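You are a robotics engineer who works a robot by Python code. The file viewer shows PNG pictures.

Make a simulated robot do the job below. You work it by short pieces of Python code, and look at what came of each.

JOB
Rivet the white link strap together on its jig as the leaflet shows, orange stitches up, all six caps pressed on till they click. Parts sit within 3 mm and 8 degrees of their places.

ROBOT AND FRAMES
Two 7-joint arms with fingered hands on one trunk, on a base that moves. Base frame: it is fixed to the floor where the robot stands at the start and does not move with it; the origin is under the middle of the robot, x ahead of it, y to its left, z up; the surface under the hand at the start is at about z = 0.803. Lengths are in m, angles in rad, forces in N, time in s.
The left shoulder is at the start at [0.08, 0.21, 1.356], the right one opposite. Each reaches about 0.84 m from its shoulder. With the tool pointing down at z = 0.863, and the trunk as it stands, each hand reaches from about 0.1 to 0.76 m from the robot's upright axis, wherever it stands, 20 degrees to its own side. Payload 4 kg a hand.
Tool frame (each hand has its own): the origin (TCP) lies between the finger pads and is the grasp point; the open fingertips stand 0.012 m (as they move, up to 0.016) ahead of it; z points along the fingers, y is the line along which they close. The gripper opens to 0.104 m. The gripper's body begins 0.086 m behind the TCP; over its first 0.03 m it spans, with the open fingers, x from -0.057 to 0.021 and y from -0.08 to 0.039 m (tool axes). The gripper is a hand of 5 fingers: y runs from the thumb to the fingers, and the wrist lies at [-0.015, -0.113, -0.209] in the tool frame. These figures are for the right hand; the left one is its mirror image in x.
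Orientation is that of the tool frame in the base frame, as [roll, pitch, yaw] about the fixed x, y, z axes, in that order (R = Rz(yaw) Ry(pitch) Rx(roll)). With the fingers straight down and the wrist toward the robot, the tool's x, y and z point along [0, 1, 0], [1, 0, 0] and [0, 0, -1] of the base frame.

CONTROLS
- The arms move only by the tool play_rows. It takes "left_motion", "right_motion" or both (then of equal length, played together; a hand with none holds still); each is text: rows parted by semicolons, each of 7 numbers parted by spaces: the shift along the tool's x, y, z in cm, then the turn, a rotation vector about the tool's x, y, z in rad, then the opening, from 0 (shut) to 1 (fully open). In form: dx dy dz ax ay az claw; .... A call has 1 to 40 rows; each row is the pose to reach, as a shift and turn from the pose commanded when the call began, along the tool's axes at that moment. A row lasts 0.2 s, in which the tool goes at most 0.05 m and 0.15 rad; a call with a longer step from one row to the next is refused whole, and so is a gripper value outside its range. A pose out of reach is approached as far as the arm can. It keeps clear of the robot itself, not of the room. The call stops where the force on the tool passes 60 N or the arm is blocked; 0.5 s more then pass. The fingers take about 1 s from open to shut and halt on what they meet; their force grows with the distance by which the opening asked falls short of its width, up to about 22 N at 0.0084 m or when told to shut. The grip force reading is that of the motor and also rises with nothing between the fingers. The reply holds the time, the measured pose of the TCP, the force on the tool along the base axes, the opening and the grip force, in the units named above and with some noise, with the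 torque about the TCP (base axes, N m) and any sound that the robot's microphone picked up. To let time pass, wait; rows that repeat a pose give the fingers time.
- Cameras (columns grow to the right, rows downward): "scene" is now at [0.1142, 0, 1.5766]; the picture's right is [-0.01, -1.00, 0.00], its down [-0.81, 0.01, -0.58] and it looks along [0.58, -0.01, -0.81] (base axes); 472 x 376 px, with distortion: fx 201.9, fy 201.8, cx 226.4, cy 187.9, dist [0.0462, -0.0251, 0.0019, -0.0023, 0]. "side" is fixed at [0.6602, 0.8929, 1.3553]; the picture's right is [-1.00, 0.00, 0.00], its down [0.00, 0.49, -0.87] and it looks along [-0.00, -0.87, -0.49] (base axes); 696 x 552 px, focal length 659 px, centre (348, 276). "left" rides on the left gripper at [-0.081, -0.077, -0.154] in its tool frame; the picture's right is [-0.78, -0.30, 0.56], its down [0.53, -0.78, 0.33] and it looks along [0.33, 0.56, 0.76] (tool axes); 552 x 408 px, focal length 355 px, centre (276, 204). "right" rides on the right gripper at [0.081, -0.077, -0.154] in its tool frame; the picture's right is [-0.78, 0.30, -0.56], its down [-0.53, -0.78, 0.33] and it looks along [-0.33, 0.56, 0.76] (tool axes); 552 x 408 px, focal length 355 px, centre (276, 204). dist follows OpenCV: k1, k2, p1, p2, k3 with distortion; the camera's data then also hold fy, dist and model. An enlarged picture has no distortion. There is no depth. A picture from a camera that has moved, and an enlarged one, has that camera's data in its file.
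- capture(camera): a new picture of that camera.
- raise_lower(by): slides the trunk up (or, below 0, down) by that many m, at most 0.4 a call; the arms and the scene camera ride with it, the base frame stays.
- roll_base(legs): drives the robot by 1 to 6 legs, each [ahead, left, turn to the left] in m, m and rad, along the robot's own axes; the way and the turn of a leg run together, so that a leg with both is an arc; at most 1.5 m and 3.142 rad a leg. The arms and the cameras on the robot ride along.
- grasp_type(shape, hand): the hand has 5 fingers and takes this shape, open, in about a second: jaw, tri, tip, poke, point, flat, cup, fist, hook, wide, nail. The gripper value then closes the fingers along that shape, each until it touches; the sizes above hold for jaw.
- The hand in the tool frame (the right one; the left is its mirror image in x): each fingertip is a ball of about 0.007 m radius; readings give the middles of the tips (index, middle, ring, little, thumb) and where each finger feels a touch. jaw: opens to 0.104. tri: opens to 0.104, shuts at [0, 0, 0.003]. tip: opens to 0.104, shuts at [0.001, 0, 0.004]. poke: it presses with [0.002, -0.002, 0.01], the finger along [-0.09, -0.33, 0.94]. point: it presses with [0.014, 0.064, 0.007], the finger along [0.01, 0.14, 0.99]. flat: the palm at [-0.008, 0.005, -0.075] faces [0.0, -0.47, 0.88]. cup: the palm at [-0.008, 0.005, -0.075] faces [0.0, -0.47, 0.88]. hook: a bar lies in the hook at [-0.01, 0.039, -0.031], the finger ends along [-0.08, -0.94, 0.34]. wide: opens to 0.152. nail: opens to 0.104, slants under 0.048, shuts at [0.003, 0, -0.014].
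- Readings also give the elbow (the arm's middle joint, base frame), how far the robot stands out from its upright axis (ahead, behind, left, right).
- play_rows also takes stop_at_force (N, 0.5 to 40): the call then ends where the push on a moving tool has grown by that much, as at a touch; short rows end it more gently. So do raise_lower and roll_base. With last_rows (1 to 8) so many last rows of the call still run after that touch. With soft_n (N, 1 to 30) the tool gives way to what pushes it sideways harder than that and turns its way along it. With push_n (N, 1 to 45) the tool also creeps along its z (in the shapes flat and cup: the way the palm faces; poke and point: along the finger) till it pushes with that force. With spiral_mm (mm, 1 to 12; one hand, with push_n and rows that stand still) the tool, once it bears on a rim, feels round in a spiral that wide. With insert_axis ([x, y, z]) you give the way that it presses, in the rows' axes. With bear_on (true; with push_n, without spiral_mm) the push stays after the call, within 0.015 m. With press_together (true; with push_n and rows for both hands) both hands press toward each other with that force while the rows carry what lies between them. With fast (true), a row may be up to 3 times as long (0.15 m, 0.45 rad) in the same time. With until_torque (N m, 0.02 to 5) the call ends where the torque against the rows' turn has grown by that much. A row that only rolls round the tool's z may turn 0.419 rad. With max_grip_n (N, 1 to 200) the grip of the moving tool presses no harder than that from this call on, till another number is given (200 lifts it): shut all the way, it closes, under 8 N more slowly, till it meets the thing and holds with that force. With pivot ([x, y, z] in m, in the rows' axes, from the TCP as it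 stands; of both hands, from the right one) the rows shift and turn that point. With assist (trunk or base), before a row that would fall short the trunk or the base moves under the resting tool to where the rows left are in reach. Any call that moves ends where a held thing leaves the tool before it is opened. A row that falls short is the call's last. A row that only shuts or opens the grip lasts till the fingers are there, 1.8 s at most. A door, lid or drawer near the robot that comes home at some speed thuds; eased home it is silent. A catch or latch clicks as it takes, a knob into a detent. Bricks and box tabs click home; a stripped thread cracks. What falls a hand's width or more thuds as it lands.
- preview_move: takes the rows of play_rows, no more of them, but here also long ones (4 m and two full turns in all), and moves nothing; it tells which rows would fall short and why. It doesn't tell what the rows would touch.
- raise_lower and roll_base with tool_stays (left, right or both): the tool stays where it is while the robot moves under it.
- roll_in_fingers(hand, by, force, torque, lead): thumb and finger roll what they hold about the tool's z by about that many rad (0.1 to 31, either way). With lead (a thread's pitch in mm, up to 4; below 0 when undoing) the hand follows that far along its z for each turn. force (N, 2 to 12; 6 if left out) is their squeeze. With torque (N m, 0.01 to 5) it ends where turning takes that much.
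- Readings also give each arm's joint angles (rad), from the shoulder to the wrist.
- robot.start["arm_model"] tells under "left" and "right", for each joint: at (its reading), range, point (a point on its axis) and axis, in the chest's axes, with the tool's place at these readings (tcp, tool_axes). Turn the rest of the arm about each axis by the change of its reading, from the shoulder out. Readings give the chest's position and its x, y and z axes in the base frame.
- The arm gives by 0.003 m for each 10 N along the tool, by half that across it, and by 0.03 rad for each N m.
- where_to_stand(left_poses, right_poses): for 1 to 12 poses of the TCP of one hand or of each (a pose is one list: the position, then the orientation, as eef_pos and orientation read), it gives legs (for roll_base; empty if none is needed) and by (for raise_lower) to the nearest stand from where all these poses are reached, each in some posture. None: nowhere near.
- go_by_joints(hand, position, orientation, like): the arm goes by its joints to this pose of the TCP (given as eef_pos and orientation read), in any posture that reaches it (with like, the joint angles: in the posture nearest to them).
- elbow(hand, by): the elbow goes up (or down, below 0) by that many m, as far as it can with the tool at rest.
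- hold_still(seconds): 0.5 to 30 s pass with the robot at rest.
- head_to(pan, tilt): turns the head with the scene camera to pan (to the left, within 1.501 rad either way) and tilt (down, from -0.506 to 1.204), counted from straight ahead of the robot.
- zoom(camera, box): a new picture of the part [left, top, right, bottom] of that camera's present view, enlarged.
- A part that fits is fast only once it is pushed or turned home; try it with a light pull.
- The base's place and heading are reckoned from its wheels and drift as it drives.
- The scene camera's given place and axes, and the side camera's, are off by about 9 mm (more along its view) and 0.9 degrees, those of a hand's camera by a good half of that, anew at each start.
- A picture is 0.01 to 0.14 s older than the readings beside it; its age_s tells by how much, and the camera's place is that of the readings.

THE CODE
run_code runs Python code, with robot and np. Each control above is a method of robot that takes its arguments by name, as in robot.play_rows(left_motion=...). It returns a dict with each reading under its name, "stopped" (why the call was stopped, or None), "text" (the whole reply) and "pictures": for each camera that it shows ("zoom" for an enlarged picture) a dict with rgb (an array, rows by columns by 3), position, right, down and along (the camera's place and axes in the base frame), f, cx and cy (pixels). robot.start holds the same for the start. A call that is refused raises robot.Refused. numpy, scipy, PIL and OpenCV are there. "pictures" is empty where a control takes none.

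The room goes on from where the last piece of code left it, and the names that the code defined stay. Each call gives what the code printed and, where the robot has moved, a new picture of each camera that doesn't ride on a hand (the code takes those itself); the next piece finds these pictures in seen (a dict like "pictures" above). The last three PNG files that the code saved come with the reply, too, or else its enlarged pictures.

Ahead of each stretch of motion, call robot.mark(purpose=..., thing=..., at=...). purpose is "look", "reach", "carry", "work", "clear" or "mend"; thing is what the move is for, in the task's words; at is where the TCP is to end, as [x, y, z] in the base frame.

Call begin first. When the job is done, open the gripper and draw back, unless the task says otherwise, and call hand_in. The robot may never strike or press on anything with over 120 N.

Request:
begin()

```text
The code runs in /workdir/runs/start0.
time_s: 0.0
left_eef_pos: [0.3801, 0.2498, 1.1242]
left_orientation: [-3.14, 0.0, 1.571]
left_wrist_force: [0.7, -1.1, 0.5]
left_wrist_torque: [-0.01, 0.01, 0.0]
left_finger_gap: 0.1039
left_gripper_force: 0.0
left_shape: jaw
left_fingertips: [[-0.0066, 0.0571, 0.0028], [0.0104, 0.0592, 0.0037], [0.0286, 0.0597, -0.0006], [0.0428, 0.0558, -0.0203], [-0.0002, -0.0588, 0.0017]]
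left_joint angles: [0.387, 0.288, -0.11, 2.356, 0.213, -2.002, -0.117]
left_elbow: [0.1386, 0.2354, 1.062]
right_eef_pos: [0.5851, -0.1159, 1.1043]
right_orientation: [-3.14, 0.001, 1.57]
right_wrist_force: [-1.4, -0.7, -0.3]
right_wrist_torque: [0.0, -0.03, 0.05]
right_finger_gap: 0.1036
right_gripper_force: 0.0
right_shape: jaw
right_fingertips: [[0.006, 0.0575, 0.0029], [-0.0107, 0.0589, 0.0044], [-0.0274, 0.0593, 0.0003], [-0.0426, 0.0577, -0.0184], [0.0, -0.0595, 0.0012]]
right_joint angles: [-0.524, 0.74, 0.469, 1.56, -0.346, -1.56, -0.059]
right_elbow: [0.241, -0.1086, 1.1216]
trunk travel left (down, up): [-0.731, 0.109]
robot x, y, heading: [-0.0016, 0.0014, -0.004]
stands out: [0.661, 0.27, 0.312, 0.298]
chest position: [0.0033, 0.0009, 1.3563]
chest axes: [[1.0, 0.0, -0.0023], [0.0, 1.0, -0.0005], [0.0023, 0.0005, 1.0]]
head pan, tilt: [-0.01, 0.944]
at 0 s; pictures: scene, side
```

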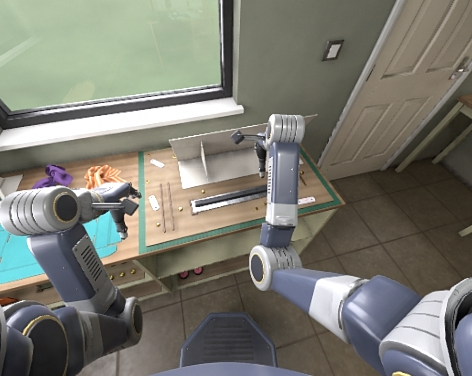

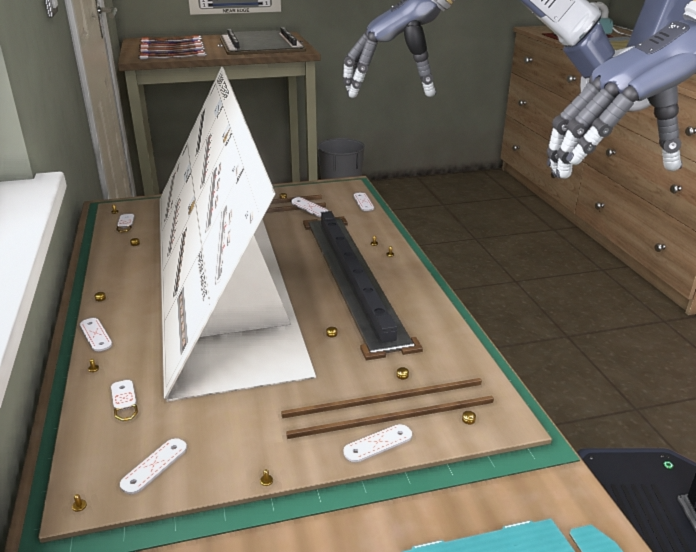

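```python
from PIL import Image
import cv2, json
print(robot.start.keys())
for k,v in robot.start['pictures'].items():
    print(k,{kk:(vv if kk!='rgb' else vv.shape) for kk,vv in v.items()})
def save(p,name):
    Image.fromarray(p['rgb']).save(name)
r=robot.zoom(camera='scene',box=[130,110,350,260]); z1=r['pictures']['zoom']; save(z1,'z1.png')
print({kk:(vv if kk!='rgb' else vv.shape) for kk,vv in z1.items()})
r=robot.zoom(camera='side',box=[130,50,330,410]); z2=r['pictures']['zoom']; save(z2,'z2.png')
r=robot.capture(camera='right'); z3=r['pictures']['right']; save(z3,'z3.png')
print(robot.start['arm_model'])
```

```text
dict_keys(['stopped', 'text', 'time_s', 'left_eef_pos', 'left_orientation', 'left_wrist_force', 'left_wrist_torque', 'left_finger_gap', 'left_gripper_force', 'left_shape', 'left_fingertips', 'left_joint angles', 'left_elbow', 'right_eef_pos', 'right_orientation', 'right_wrist_force', 'right_wrist_torque', 'right_finger_gap', 'right_gripper_force', 'right_shape', 'right_fingertips', 'right_joint angles', 'right_elbow', 'trunk travel left (down, up)', 'robot x, y, heading', 'stands out', 'chest position', 'chest axes', 'head pan, tilt', 'pictures', 'arm_model'])
scene {'position': array([0.1142, 0.    , 1.5766]), 'right': array([-1.040e-02, -9.999e-01,  6.000e-04]), 'down': array([-0.8113,  0.0081, -0.5846]), 'along': array([ 0.5845, -0.0065, -0.8113]), 'f': 201.9, 'cx': 226.4, 'cy': 187.9, 'fy': 201.8, 'dist': array([ 0.0462, -0.0251,  0.0019, -0.0023,  0.    ]), 'model': 'radial', 'age_s': 0.087, 'rgb': (376, 472, 3)}
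right {'position': array([ 0.507 , -0.035 ,  1.2586]), 'right': array([ 0.297 , -0.775 ,  0.5579]), 'down': array([-0.7772, -0.5355, -0.3303]), 'along': array([ 0.5547, -0.3356, -0.7614]), 'f': 355.4, 'cx': 276.0, 'cy': 204.0, 'age_s': 0.085, 'rgb': (408, 552, 3)}
left {'position': array([0.3031, 0.1683, 1.2785]), 'right': array([-0.2967, -0.7767, -0.5557]), 'down': array([-0.7775,  0.5343, -0.3317]), 'along': array([ 0.5545,  0.3336, -0.7623]), 'f': 355.4, 'cx': 276.0, 'cy': 204.0, 'age_s': 0.099, 'rgb': (408, 552, 3)}
side {'position': array([0.6602, 0.8929, 1.3553]), 'right': array([-1.    ,  0.0039,  0.    ]), 'down': array([ 0.0019,  0.4943, -0.8693]), 'along': array([-0.0034, -0.8693, -0.4943]), 'f': 659.0, 'cx': 348.0, 'cy': 276.0, 'age_s': 0.077, 'rgb': (552, 696, 3)}
{'position': array([0.1142, 0.    , 1.5766]), 'right': array([-1.040e-02, -9.999e-01,  6.000e-04]), 'down': array([-0.8113,  0.0081, -0.5846]), 'along': array([ 0.5845, -0.0065, -0.8113]), 'f': 437.8, 'cx': 206.3, 'cy': 194.6, 'age_s': 0.087, 'rgb': (376, 472, 3)}
{'left': {'at': [0.38694, 0.28746, -0.10978, 2.35672, 0.21328, -2.00277, -0.11764], 'range': [[-1.8675, 1.8675], [-1.15192, 2.16421], [-2.56563, 2.56563], [0.03491, 2.56563], [-2.86234, 2.86234], [-2.00713, 2.00713], [-3.00197, 3.00197]], 'point': [[0.0767, 0.2092, 0.0704], [0.0769, 0.2093, 0.0004], [0.1007, 0.219, -0.0859], [0.1378, 0.2364, -0.2928], [0.1657, 0.2414, -0.1989], [0.2606, 0.2631, -0.0196], [0.3029, 0.2631, -0.0754]], 'axis': [[-0.0023, -0.0005, 1.0], [0.3773, -0.9261, 0.0004], [-0.2648, -0.1075, 0.9583], [0.2778, -0.9601, -0.0309], [-0.4652, -0.1063, -0.8788], [0.0935, -0.9931, 0.0706], [-0.6046, -0.0003, 0.7965]], 'slides': [False, False, False, False, False, False, False], 'tcp': [0.3748, 0.2482, -0.2284], 'tool_axes': [[0.0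, 1.0, 0.0004], [1.0, 0.0, 0.0035], [0.0035, 0.0004, -1.0]]}, 'right': {'at': [-0.52377, 0.74002, 0.46967, 1.56102, -0.34505, -1.56102, -0.05917], 'range': [[-1.8675, 1.8675], [-1.15192, 2.16421], [-2.56563, 2.56563], [0.03491, 2.56563], [-2.86234, 2.86234], [-2.00713, 2.00713], [-3.00197, 3.00197]], 'point': [[0.0767, -0.2108, 0.0702], [0.0769, -0.2107, 0.0002], [0.1296, -0.1803, -0.0662], [0.2366, -0.1082, -0.233], [0.302, -0.1206, -0.1609], [0.4653, -0.1328, -0.0394], [0.5077, -0.1328, -0.0951]], 'axis': [[0.0023, 0.0005, -1.0], [0.5002, -0.8659, 0.0007], [0.5856, 0.3376, -0.7369], [0.1573, -0.9392, -0.3053], [0.8009, -0.0596, 0.5959], [-0.0474, -0.9982, -0.0361], [0.6048, 0.0, -0.7964]], 'slides': [False, False, False, False, False, False, False], 'tcp': [0.5796, -0.1178, -0.2482], 'tool_axes': [[0.0004, 1.0, 0.0003], [1.0, -0.0004, 0.0037], [0.0037, 0.0003, -1.0]]}}
at 0 s; pictures: z1.png, z2.png, z3.png
```

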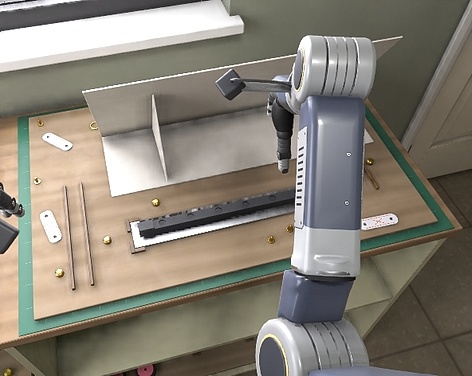

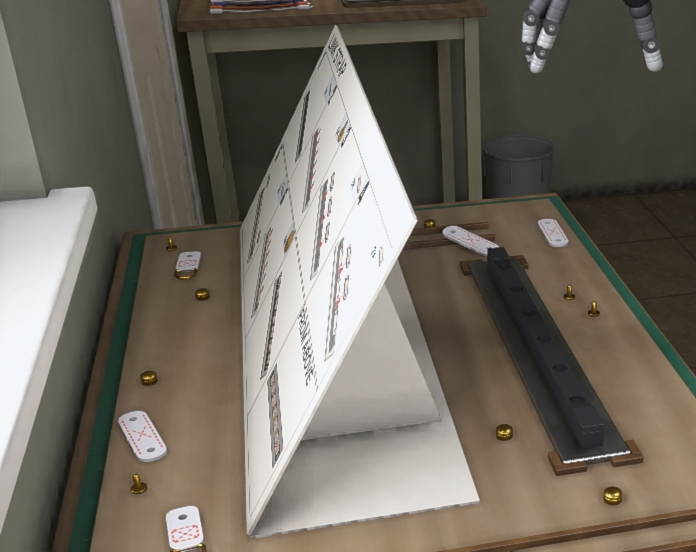

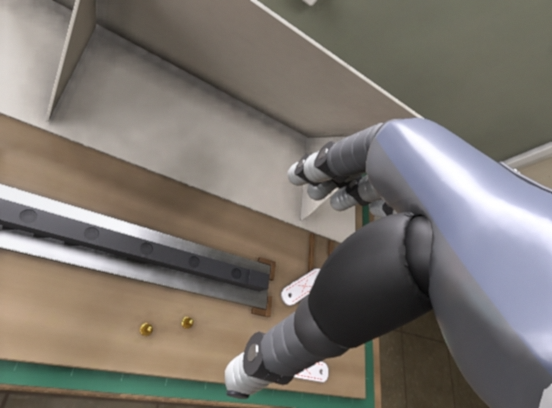

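```python
r=robot.capture(camera='left'); save(r['pictures']['left'],'l0.png')
Z={}
for i,b in enumerate([[160,60,290,163],[150,140,280,243],[150,220,280,323],[140,300,270,403]]):
    r=robot.zoom(camera='side',box=b); Z[i]=r['pictures']['zoom']; save(Z[i],f'zs{i}.png')
    print({kk:(vv if kk!='rgb' else vv.shape) for kk,vv in Z[i].items()})
im=np.vstack([np.hstack([Z[0]['rgb'],Z[1]['rgb']]),np.hstack([Z[2]['rgb'],Z[3]['rgb']])])
Image.fromarray(im).save('zsall.png')
save(robot.capture(camera='left')['pictures']['left'],'l0.png')
```

```text
{'position': array([0.6602, 0.8929, 1.3553]), 'right': array([-1.    ,  0.0039,  0.    ]), 'down': array([ 0.0019,  0.4943, -0.8693]), 'along': array([-0.0034, -0.8693, -0.4943]), 'f': 3527.9, 'cx': 1006.5, 'cy': 1156.7, 'age_s': 0.077, 'rgb': (552, 696, 3)}
{'position': array([0.6602, 0.8929, 1.3553]), 'right': array([-1.    ,  0.0039,  0.    ]), 'down': array([ 0.0019,  0.4943, -0.8693]), 'along': array([-0.0034, -0.8693, -0.4943]), 'f': 3527.9, 'cx': 1060.1, 'cy': 728.4, 'age_s': 0.077, 'rgb': (552, 696, 3)}
{'position': array([0.6602, 0.8929, 1.3553]), 'right': array([-1.    ,  0.0039,  0.    ]), 'down': array([ 0.0019,  0.4943, -0.8693]), 'along': array([-0.0034, -0.8693, -0.4943]), 'f': 3527.9, 'cx': 1060.1, 'cy': 300.1, 'age_s': 0.077, 'rgb': (552, 696, 3)}
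{'position': array([0.6602, 0.8929, 1.3553]), 'right': array([-1.    ,  0.0039,  0.    ]), 'down': array([ 0.0019,  0.4943, -0.8693]), 'along': array([-0.0034, -0.8693, -0.4943]), 'f': 3527.9, 'cx': 1113.6, 'cy': -128.2, 'age_s': 0.077, 'rgb': (552, 696, 3)}
at 0 s; pictures: zs3.png, zsall.png, l0.png
```

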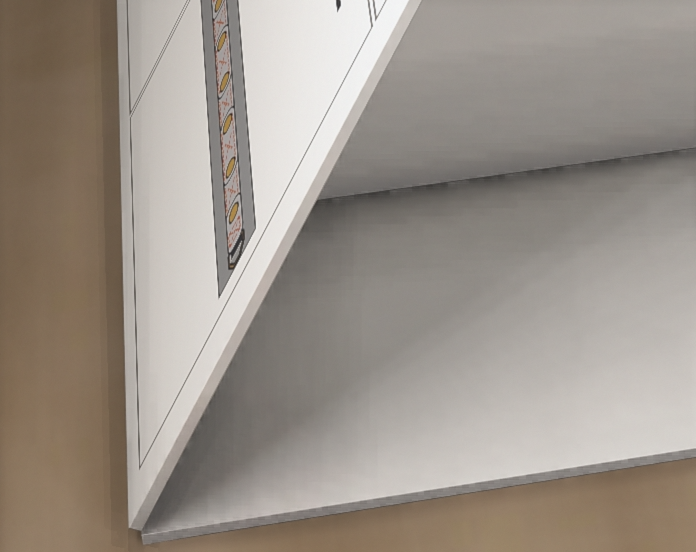

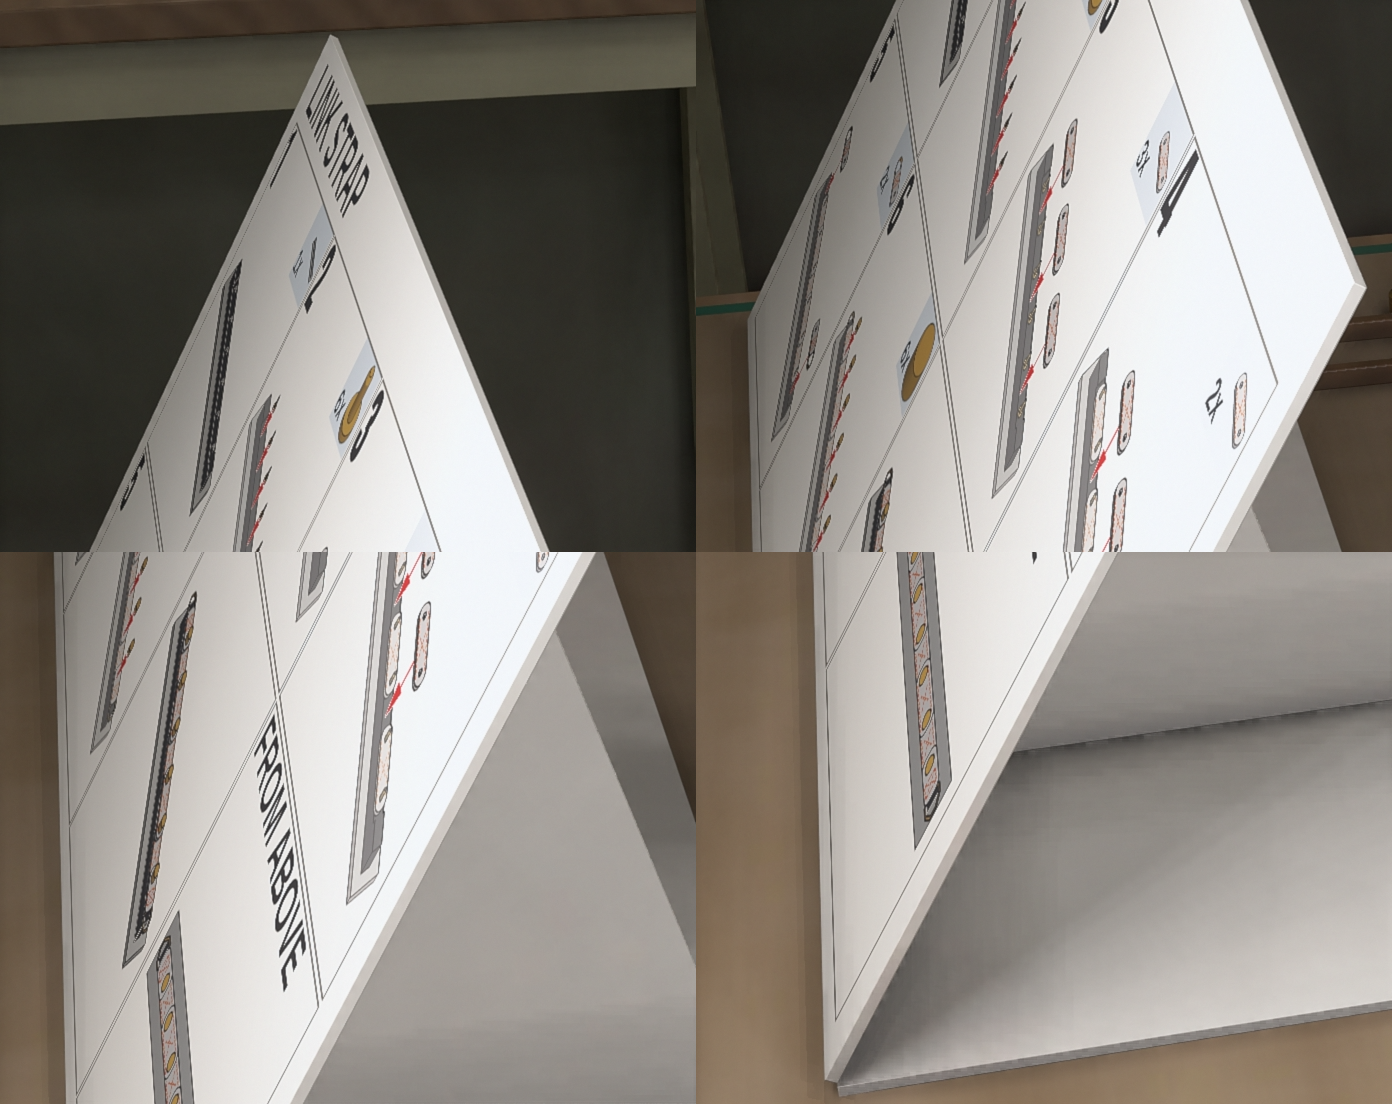

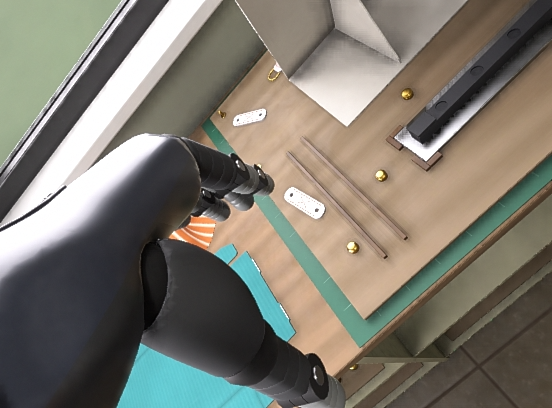

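```python
def mosaic(cam,box,scale=6,tw=None):
    W,H={'side':(696,552),'left':(552,408),'right':(552,408)}[cam]
    base=robot.capture(camera=cam)['pictures'][cam]
    w,h=W/scale,H/scale
    x0,y0,x1,y1=box
    out=np.zeros((int((y1-y0)*scale),int((x1-x0)*scale),3),np.uint8)
    F=base['f']*scale; CX=(base['cx']-x0)*scale; CY=(base['cy']-y0)*scale
    ys=np.arange(y0,y1,h*0.95); xs=np.arange(x0,x1,w*0.95)
    for y in ys:
        for x in xs:
            xx=min(x,W-w); yy=min(y,H-h)
            z=robot.zoom(camera=cam,box=[float(xx),float(yy),float(xx+w),float(yy+h)])['pictures']['zoom']
            s=F/z['f']
            M=np.array([[s,0,CX-s*z['cx']],[0,s,CY-s*z['cy']]])
            t=cv2.warpAffine(z['rgb'],M,(out.shape[1],out.shape[0]),flags=cv2.INTER_LINEAR)
            m=cv2.warpAffine(np.ones(z['rgb'].shape[:2],np.uint8)*255,M,(out.shape[1],out.shape[0]),flags=cv2.INTER_LINEAR)==255
            out[m]=t[m]
    d=dict(base); d.update(rgb=out,f=F,cx=CX,cy=CY)
    return d
LM=mosaic('side',[150,55,285,410])
pts=(np.array([[222,66.6],[274.6,193.8],[164.3,398.6],[159.7,199.3]])-[150,55])*6
dst=np.float32([[0,0],[2000,0],[2000,1000],[0,1000]])
Hh=cv2.getPerspectiveTransform(np.float32(pts),dst)
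rect=cv2.warpPerspective(LM['rgb'],Hh,(2000,1000),flags=cv2.INTER_CUBIC)
Image.fromarray(rect).save('leaf.png')
```

```text
at 0 s; pictures: leaf.png
```

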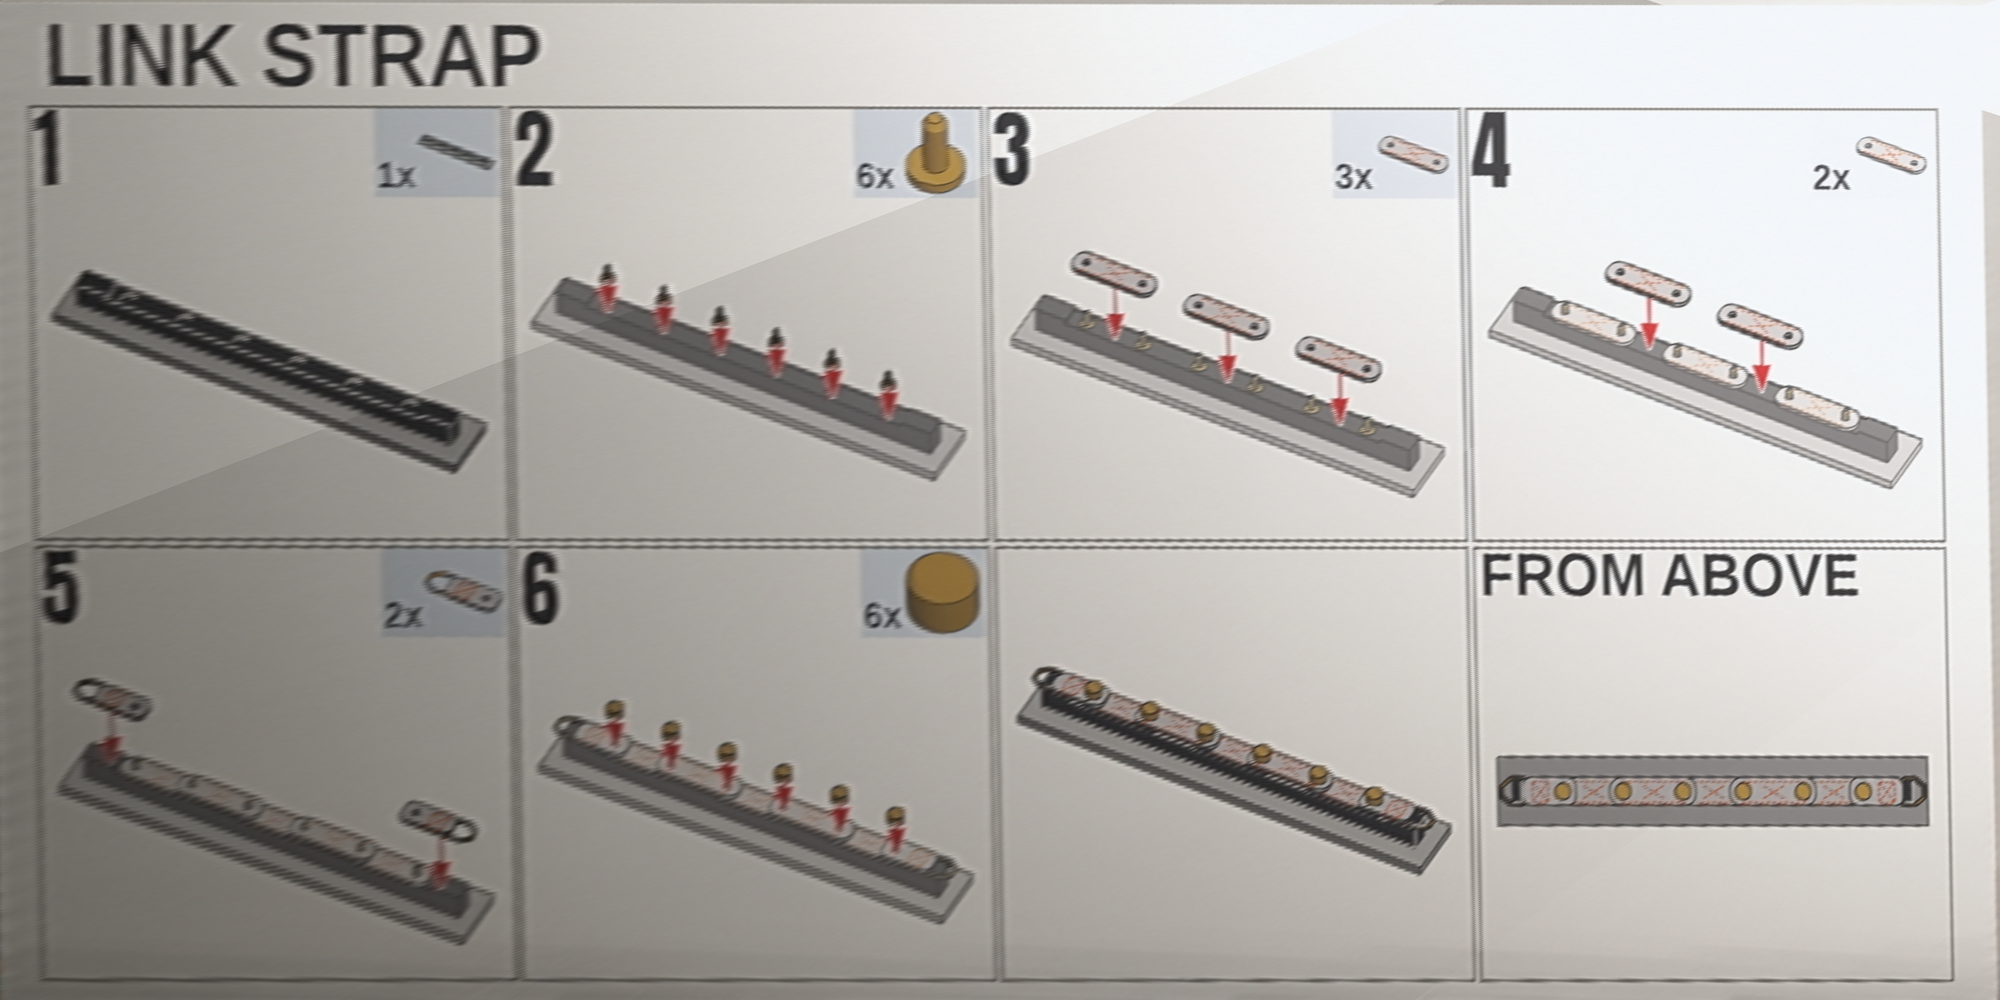

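```python
SM=mosaic('side',[30,170,590,545])
Image.fromarray(SM['rgb']).save('sm.png')
def proj(c,P):
    P=np.asarray(P,float); d=P-c['position']
    x=d@c['right']; y=d@c['down']; z=d@c['along']
    return np.stack([c['cx']+c['f']*x/z,c['cy']+c['f']*y/z],-1)
def ray(c,u,v):
    d=c['along']+c['right']*(u-c['cx'])/c['f']+c['down']*(v-c['cy'])/c['f']
    return d/np.linalg.norm(d)
def onz(c,u,v,z):
    d=ray(c,u,v); return c['position']+d*(z-c['position'][2])/d[2]
def ortho(c,x0,x1,y0,y1,z,res=0.0005,grid=0.05):
    # picture: up=+x, right=-y
    xs=np.arange(x1,x0,-res); ys=np.arange(y1,y0,-res)
    X,Y=np.meshgrid(xs,ys,indexing='ij')
    uv=proj(c,np.stack([X,Y,np.full_like(X,z)],-1)).astype(np.float32)
    im=cv2.remap(c['rgb'],uv[...,0]-0.5,uv[...,1]-0.5,cv2.INTER_CUBIC).copy()
    if grid:
        for gx in np.arange(np.ceil(x0/grid)*grid,x1,grid):
            r=int(round((x1-gx)/res)); cv2.line(im,(0,r),(12,r),(0,255,255),1); cv2.putText(im,f'{gx:.3f}',(14,r+4),0,0.4,(0,255,255),1)
            for gy in np.arange(np.ceil(y0/grid)*grid,y1,grid):
                cc=int(round((y1-gy)/res)); cv2.drawMarker(im,(cc,r),(0,255,255),cv2.MARKER_CROSS,5,1)
        for gy in np.arange(np.ceil(y0/grid)*grid,y1,grid):
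            cc=int(round((y1-gy)/res)); cv2.putText(im,f'{gy:.3f}',(cc-20,12),0,0.4,(0,255,255),1)
    return im
Image.fromarray(ortho(SM,0.35,1.05,-0.6,0.4,0.803,0.0006)).save('ortho.png')
```

```text
at 0 s; pictures: ortho.png
```

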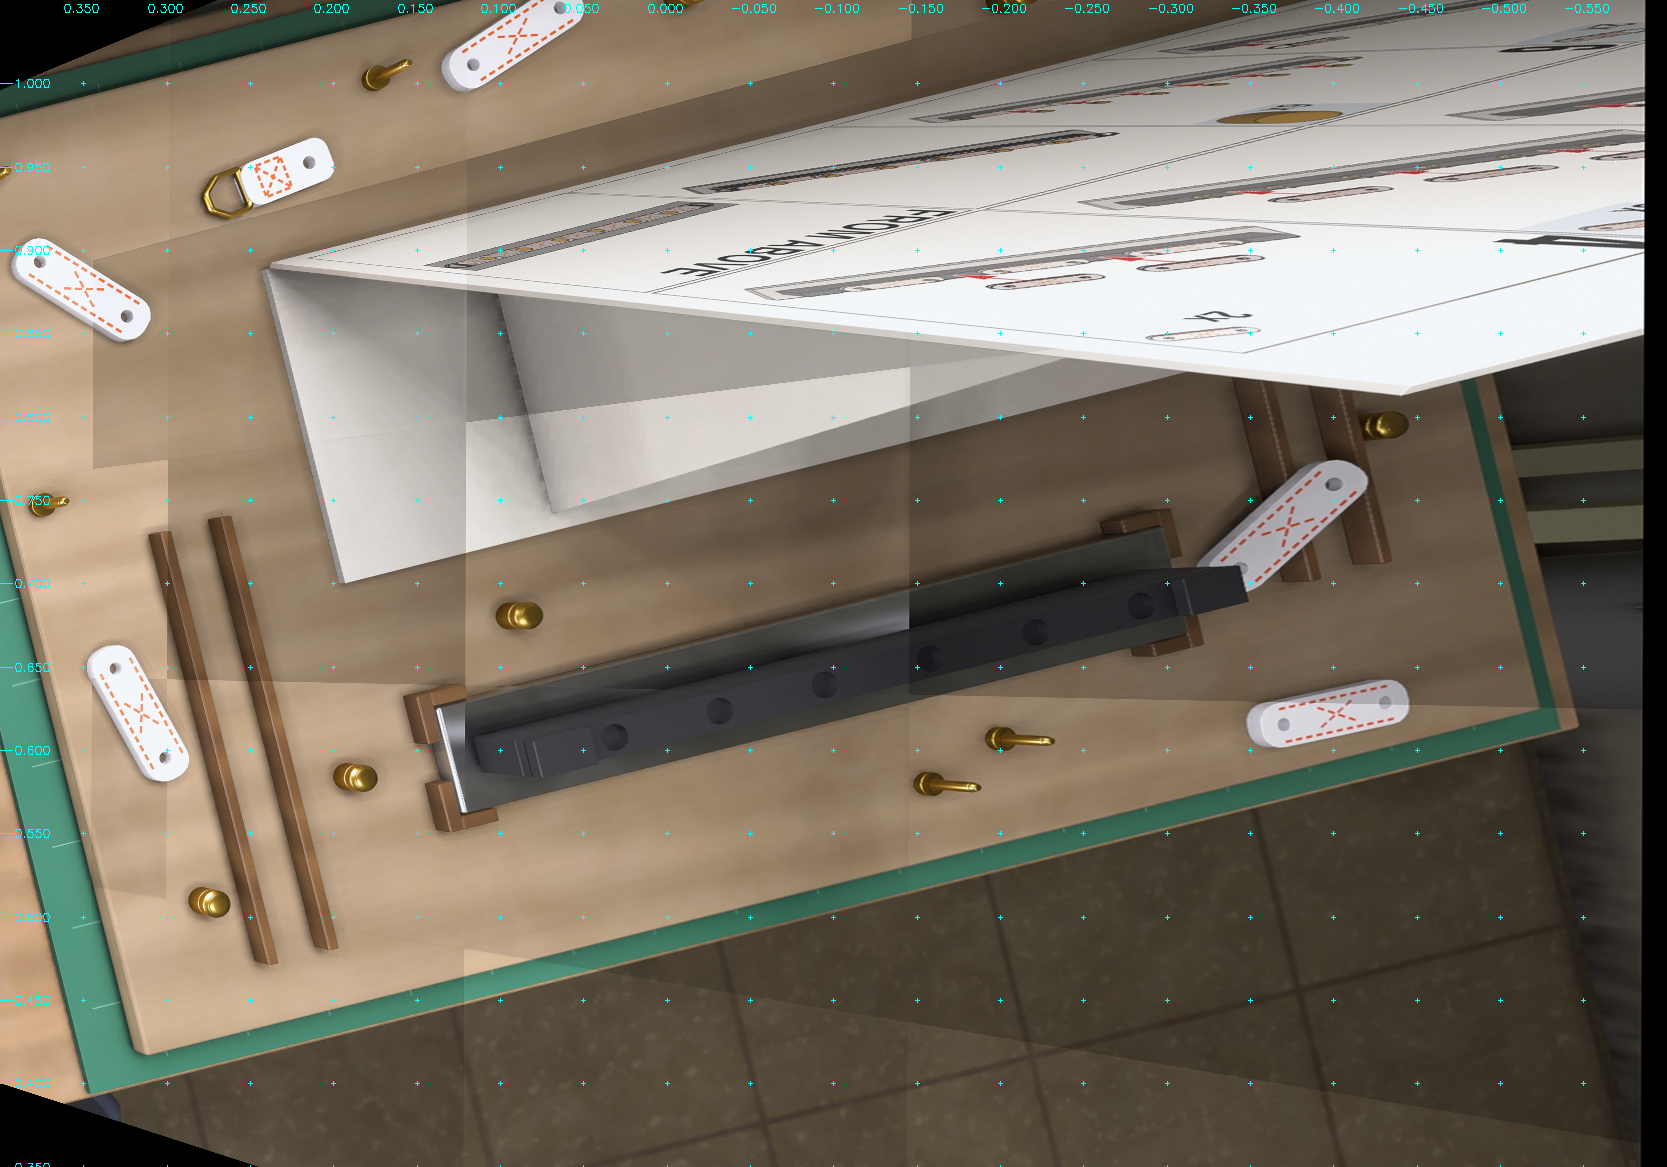

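```python
Image.fromarray(ortho(SM,0.35,1.3,-0.6,0.5,0.803,0.0007)).save('ortho.png')
Image.fromarray(SM['rgb'][:, :1700]).save('sm1.png')
Image.fromarray(SM['rgb'][:, 1400:]).save('sm2.png')
```

```text
at 0 s; pictures: ortho.png
```

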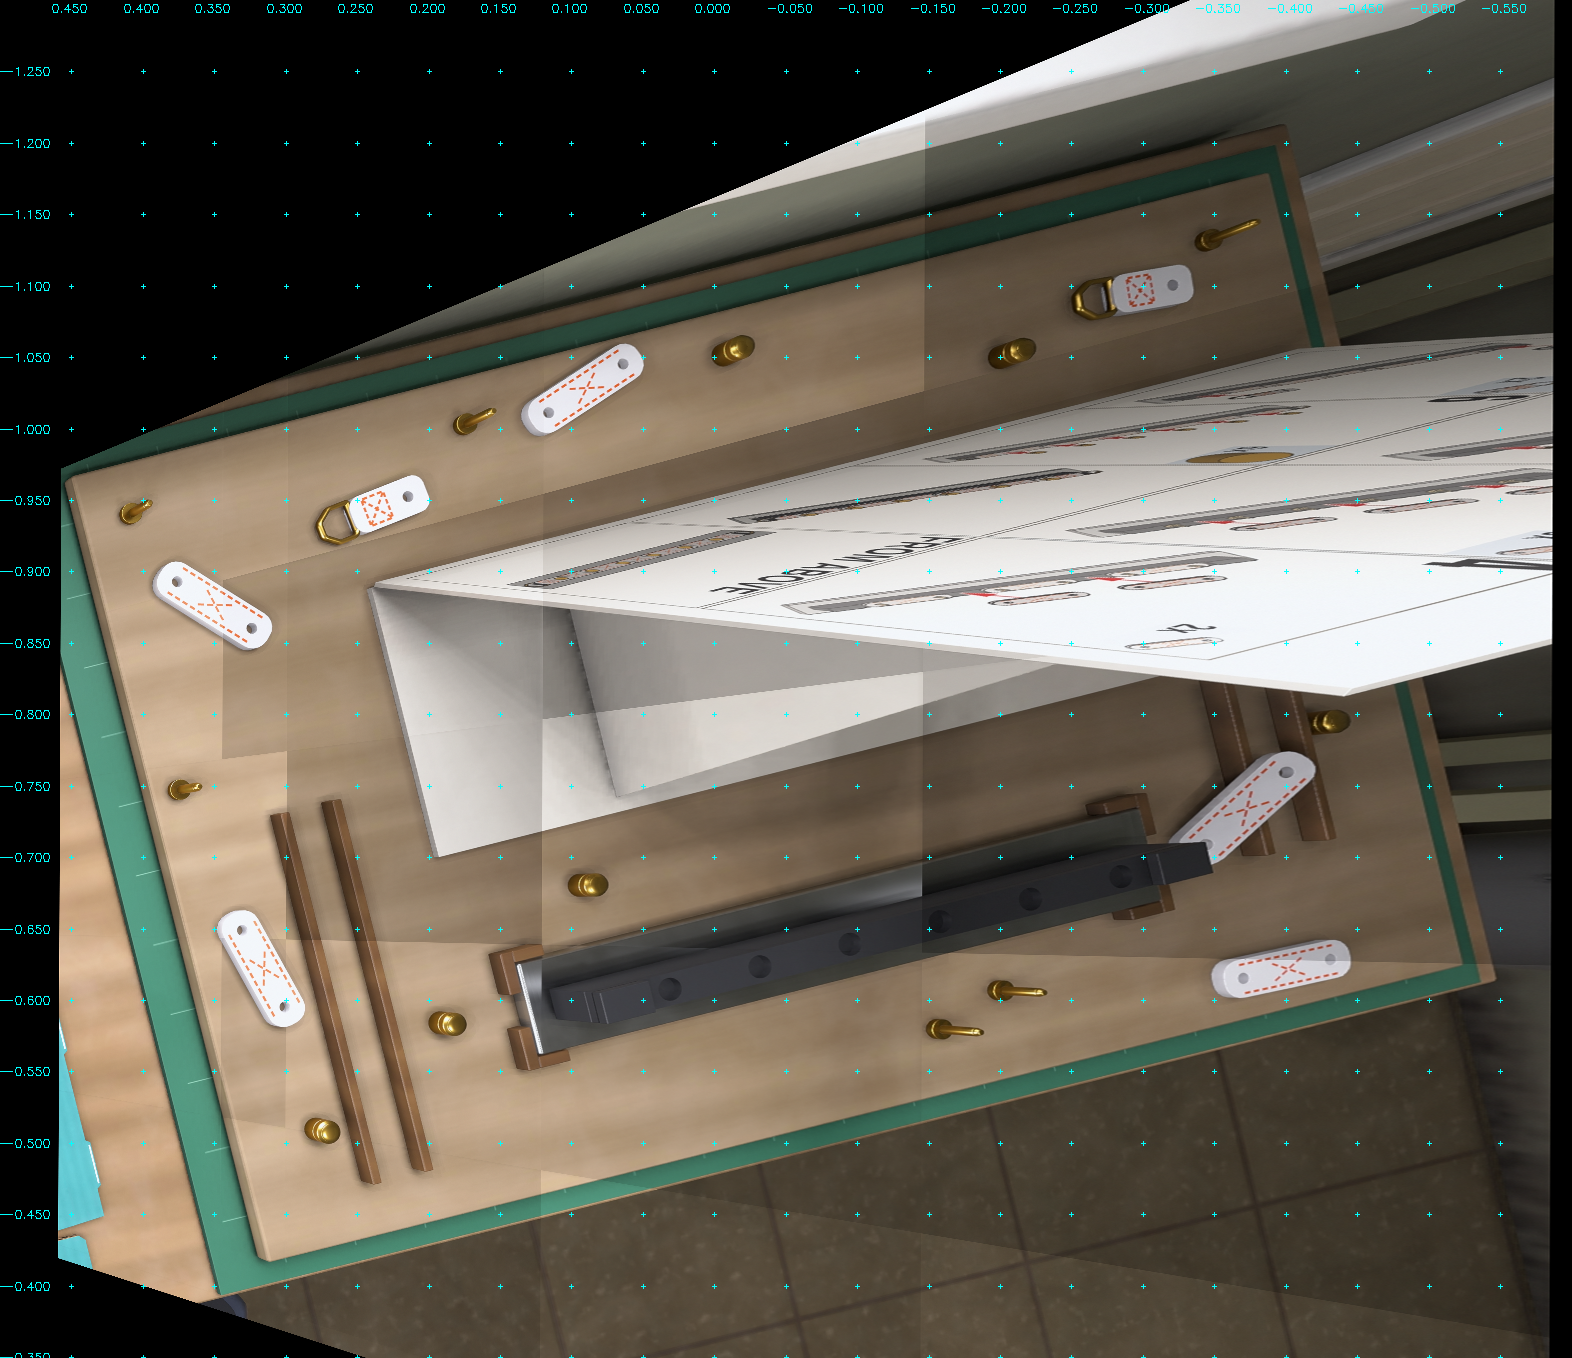

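```python
def tri(obs):
    A=np.zeros((3,3)); b=np.zeros(3)
    for c,u,v in obs:
        d=ray(c,u,v); M=np.eye(3)-np.outer(d,d); A+=M; b+=M@c['position']
    P=np.linalg.solve(A,b)
    res=[np.linalg.norm(np.cross(P-c['position'],ray(c,u,v))) for c,u,v in obs]
    return P,np.round(res,4)
S0=robot.start['pictures']['side']
print('leaf top left',tri([(z1,82,91),(S0,274.6,193.8)]))
print('leaf top right',tri([(z1,402,37),(S0,222,66.6)]))
print('leaf base near left',tri([(z1,112,196),(S0,315,377)]))
print('board corner',tri([(z1,35,320),(S0,551,440)]))
r=robot.zoom(camera='scene',box=[100,200,330,376]); save(r['pictures']['zoom'],'a.png'); za=r['pictures']['zoom']
r=robot.zoom(camera='side',box=[480,380,696,552]); save(r['pictures']['zoom'],'b.png'); zb=r['pictures']['zoom']
r=robot.zoom(camera='scene',box=[250,60,472,260]); save(r['pictures']['zoom'],'c.png'); zc=r['pictures']['zoom']
for p in ([1.132,-0.345,0.81],[1.055,-0.008,0.81],[1.003,0.175,0.81]):
    print(p, robot.where_to_stand(right_poses=[p+[np.pi,0,np.pi/2+0.245]])['text'])
    print(p, robot.where_to_stand(left_poses=[p+[np.pi,0,np.pi/2+0.245]])['text'])
```

```text
leaf top left (array([0.73009028, 0.21151305, 1.06226165]), array([0.0136, 0.0136]))
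leaf top right (array([ 0.88685989, -0.40092284,  1.06557351]), array([0.0175, 0.0175]))
leaf base near left (array([0.69078228, 0.19774894, 0.79549665]), array([0.0135, 0.0135]))
board corner (array([0.40707358, 0.30687078, 0.7916947 ]), array([0.008, 0.008]))
[1.132, -0.345, 0.81] legs: [[0.75, -0.825, 0.0], [0.0, 0.0, 1.047]]
by: -0.3
[1.132, -0.345, 0.81] legs: [[0.75, -0.825, 0.0]]
by: 0.0
[1.055, -0.008, 0.81] legs: [[0.225, -0.15, 0.0], [0.0, 0.0, 1.047]]
by: -0.3
[1.055, -0.008, 0.81] legs: [[0.225, -0.15, 0.0], [0.0, 0.0, -1.047]]
by: -0.3
[1.003, 0.175, 0.81] legs: [[0.15, 0.15, 0.0], [0.0, 0.0, 1.047]]
by: -0.3
[1.003, 0.175, 0.81] legs: [[0.225, -0.15, 0.0], [0.0, 0.0, -0.524]]
by: -0.3
at 0 s; pictures: scene, side, a.png, b.png, c.png
```

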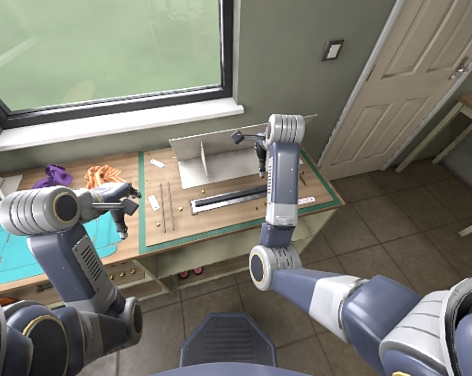

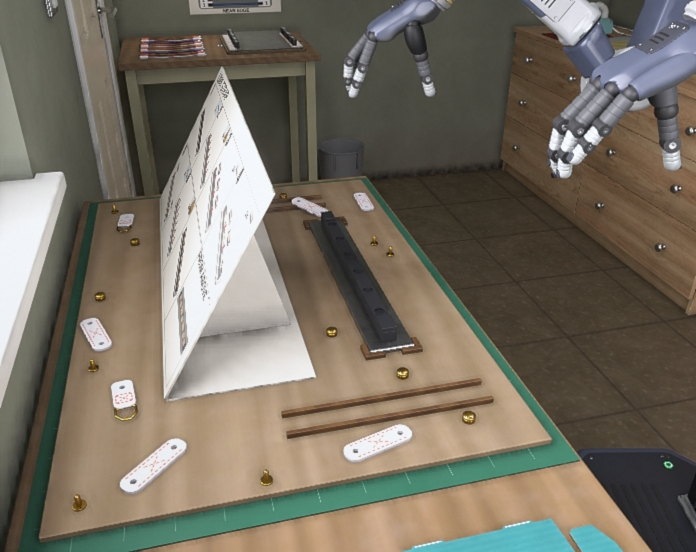

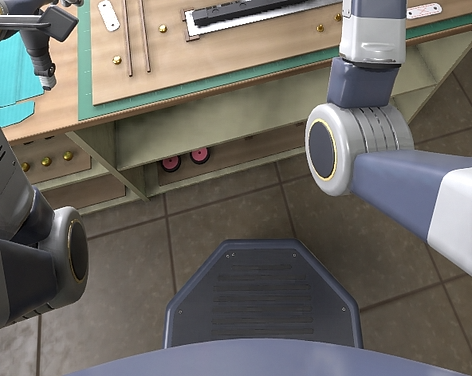

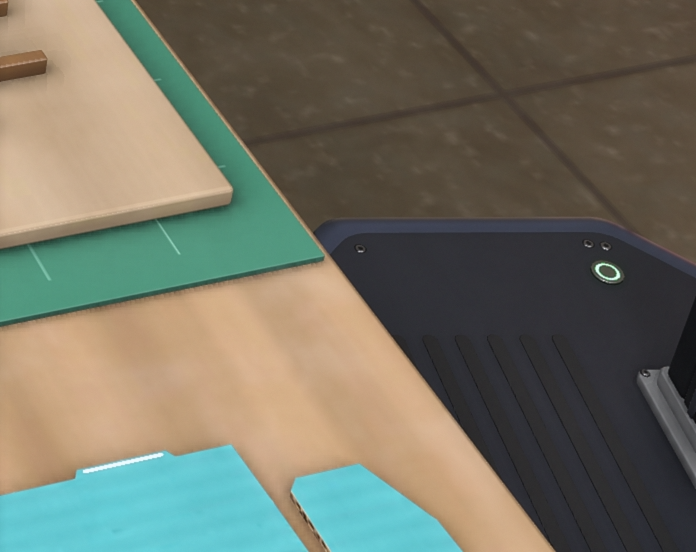

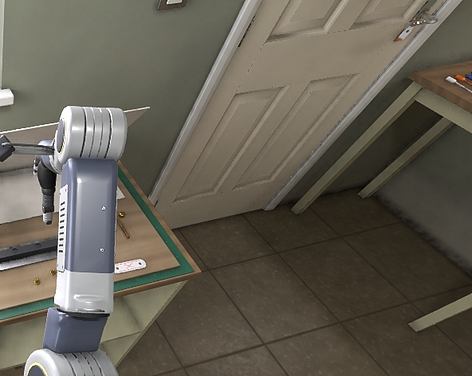

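```python
A0=np.radians(14.1)
nv=np.array([np.cos(A0),np.sin(A0),0]); uv_=np.array([-np.sin(A0),np.cos(A0),0])
def nu(P): return np.round([P@nv,P@uv_,P[2]],3)
print('base corner',tri([(za,354,300),(zb,322,224)]))
for zz in (0.15,0.2,0.25,0.3):
    print(zz,[np.round(onz(za,u,v,zz)[:2],3) for u,v in [(222,240),(297,240),(168,305),(355,300)]],[np.round(onz(zb,u,v,zz)[:2],3) for u,v in [(325,220),(605,219)]])
print('cabinet foot',[nu(onz(za,u,v,0)) for u,v in [(90,216),(160,197),(300,157)]])
print('cab right foot',[nu(onz(zc,u,v,0)) for u,v in [(130,345)]])
print('table front',[nu(onz(za,u,v,0.79)) for u,v in [(0,148),(330,58),(440,33)]], nu(onz(zc,200,271,0.79)))
print('door foot',[nu(onz(zc,u,v,0)) for u,v in [(175,228),(262,210)]], 'other table legs',[nu(onz(zc,u,v,0)) for u,v in [(297,213),(412,328)]])
SM2=mosaic('side',[0,140,150,552],scale=3); save(SM2,'a.png')
r=robot.zoom(camera='scene',box=[120,70,280,190]); zd=r['pictures']['zoom']; save(zd,'b.png')
r=robot.zoom(camera='scene',box=[240,170,380,290]); ze=r['pictures']['zoom']; save(ze,'c.png')
```

```text
base corner (array([ 0.0958171 , -0.25413784,  0.22321394]), array([0.0123, 0.0123]))
0.15 [array([0.227, 0.103]), array([ 0.225, -0.116]), array([0.078, 0.243]), array([ 0.083, -0.264])] [array([ 0.067, -0.34 ]), array([-0.155, -0.34 ])]
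0.2 [array([0.223, 0.099]), array([ 0.221, -0.111]), array([0.079, 0.234]), array([ 0.085, -0.255])] [array([ 0.091, -0.289]), array([-0.121, -0.289])]
0.25 [array([0.219, 0.096]), array([ 0.217, -0.107]), array([0.08 , 0.226]), array([ 0.086, -0.246])] [array([ 0.116, -0.238]), array([-0.087, -0.238])]
0.3 [array([0.215, 0.092]), array([ 0.213, -0.103]), array([0.082, 0.217]), array([ 0.087, -0.236])] [array([ 0.14 , -0.187]), array([-0.053, -0.187])]
cabinet foot [array([0.437, 0.461, 0.   ]), array([0.435, 0.23 , 0.   ]), array([ 0.438, -0.27 ,  0.   ])]
cab right foot [array([ 0.52 , -0.801,  0.   ])]
table front [array([0.426, 0.37 , 0.79 ]), array([ 0.442, -0.268,  0.79 ]), array([ 0.438, -0.515,  0.79 ])] [ 0.441 -0.668  0.79 ]
door foot [array([ 1.043, -1.339,  0.   ]), array([ 1.033, -1.872,  0.   ])] other table legs [array([ 0.966, -2.043,  0.   ]), array([ 0.273, -2.051,  0.   ])]
at 0 s; pictures: a.png, b.png, c.png
```

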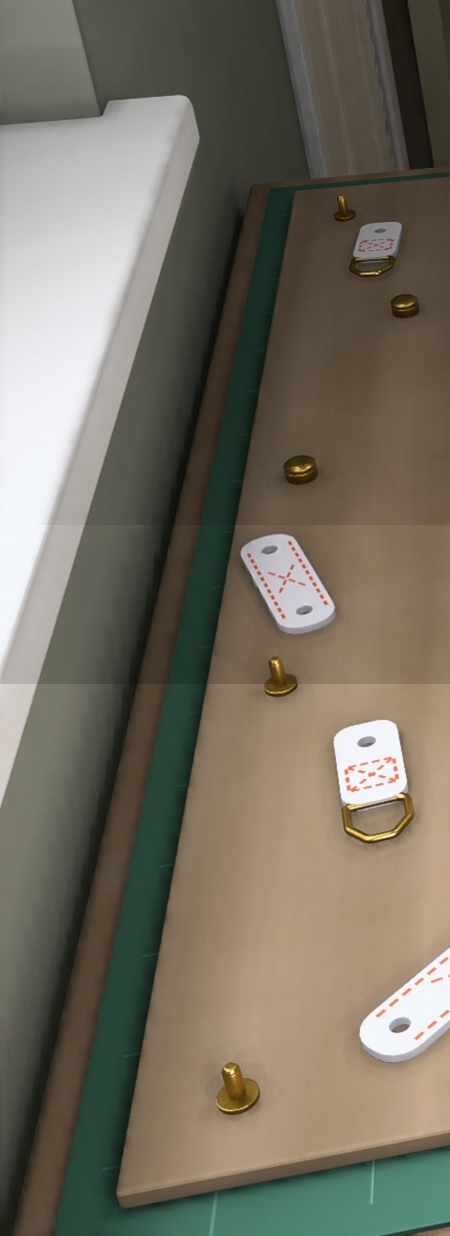

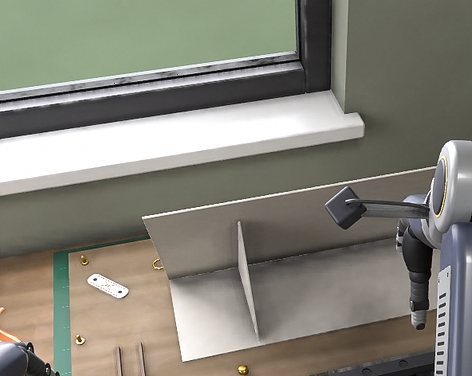

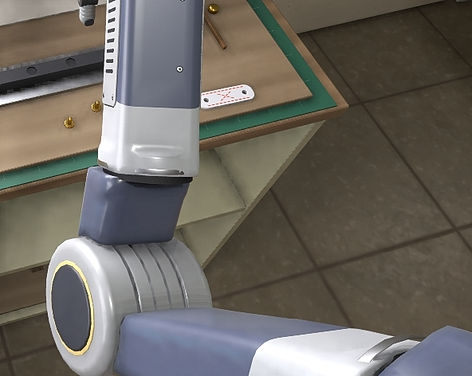

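```python
print('sill corner',[ (nu(p),r) for p,r in [tri([(zd,363,124),(SM2,188,97)])]])
print('wall/table back',[nu(onz(SM2,u,v,0.793)) for u,v in [(250,186),(130,750),(15,1220)]])
LM0=mosaic('left',[190,0,552,350],scale=4)
RM0=mosaic('right',[0,0,440,408],scale=4)
Image.fromarray(ortho(LM0,0.38,1.02,-0.1,0.5,0.803,0.0005)).save('a.png')
Image.fromarray(ortho(RM0,0.45,1.0,-0.6,0.05,0.803,0.0005)).save('b.png')
```

```text
sill corner [(array([ 1.042, -0.368,  0.962]), array([0.0203, 0.0203]))]
wall/table back [array([ 1.085, -0.706,  0.793]), array([ 1.079, -0.057,  0.793]), array([1.082, 0.194, 0.793])]
at 0 s; pictures: a.png, b.png
```

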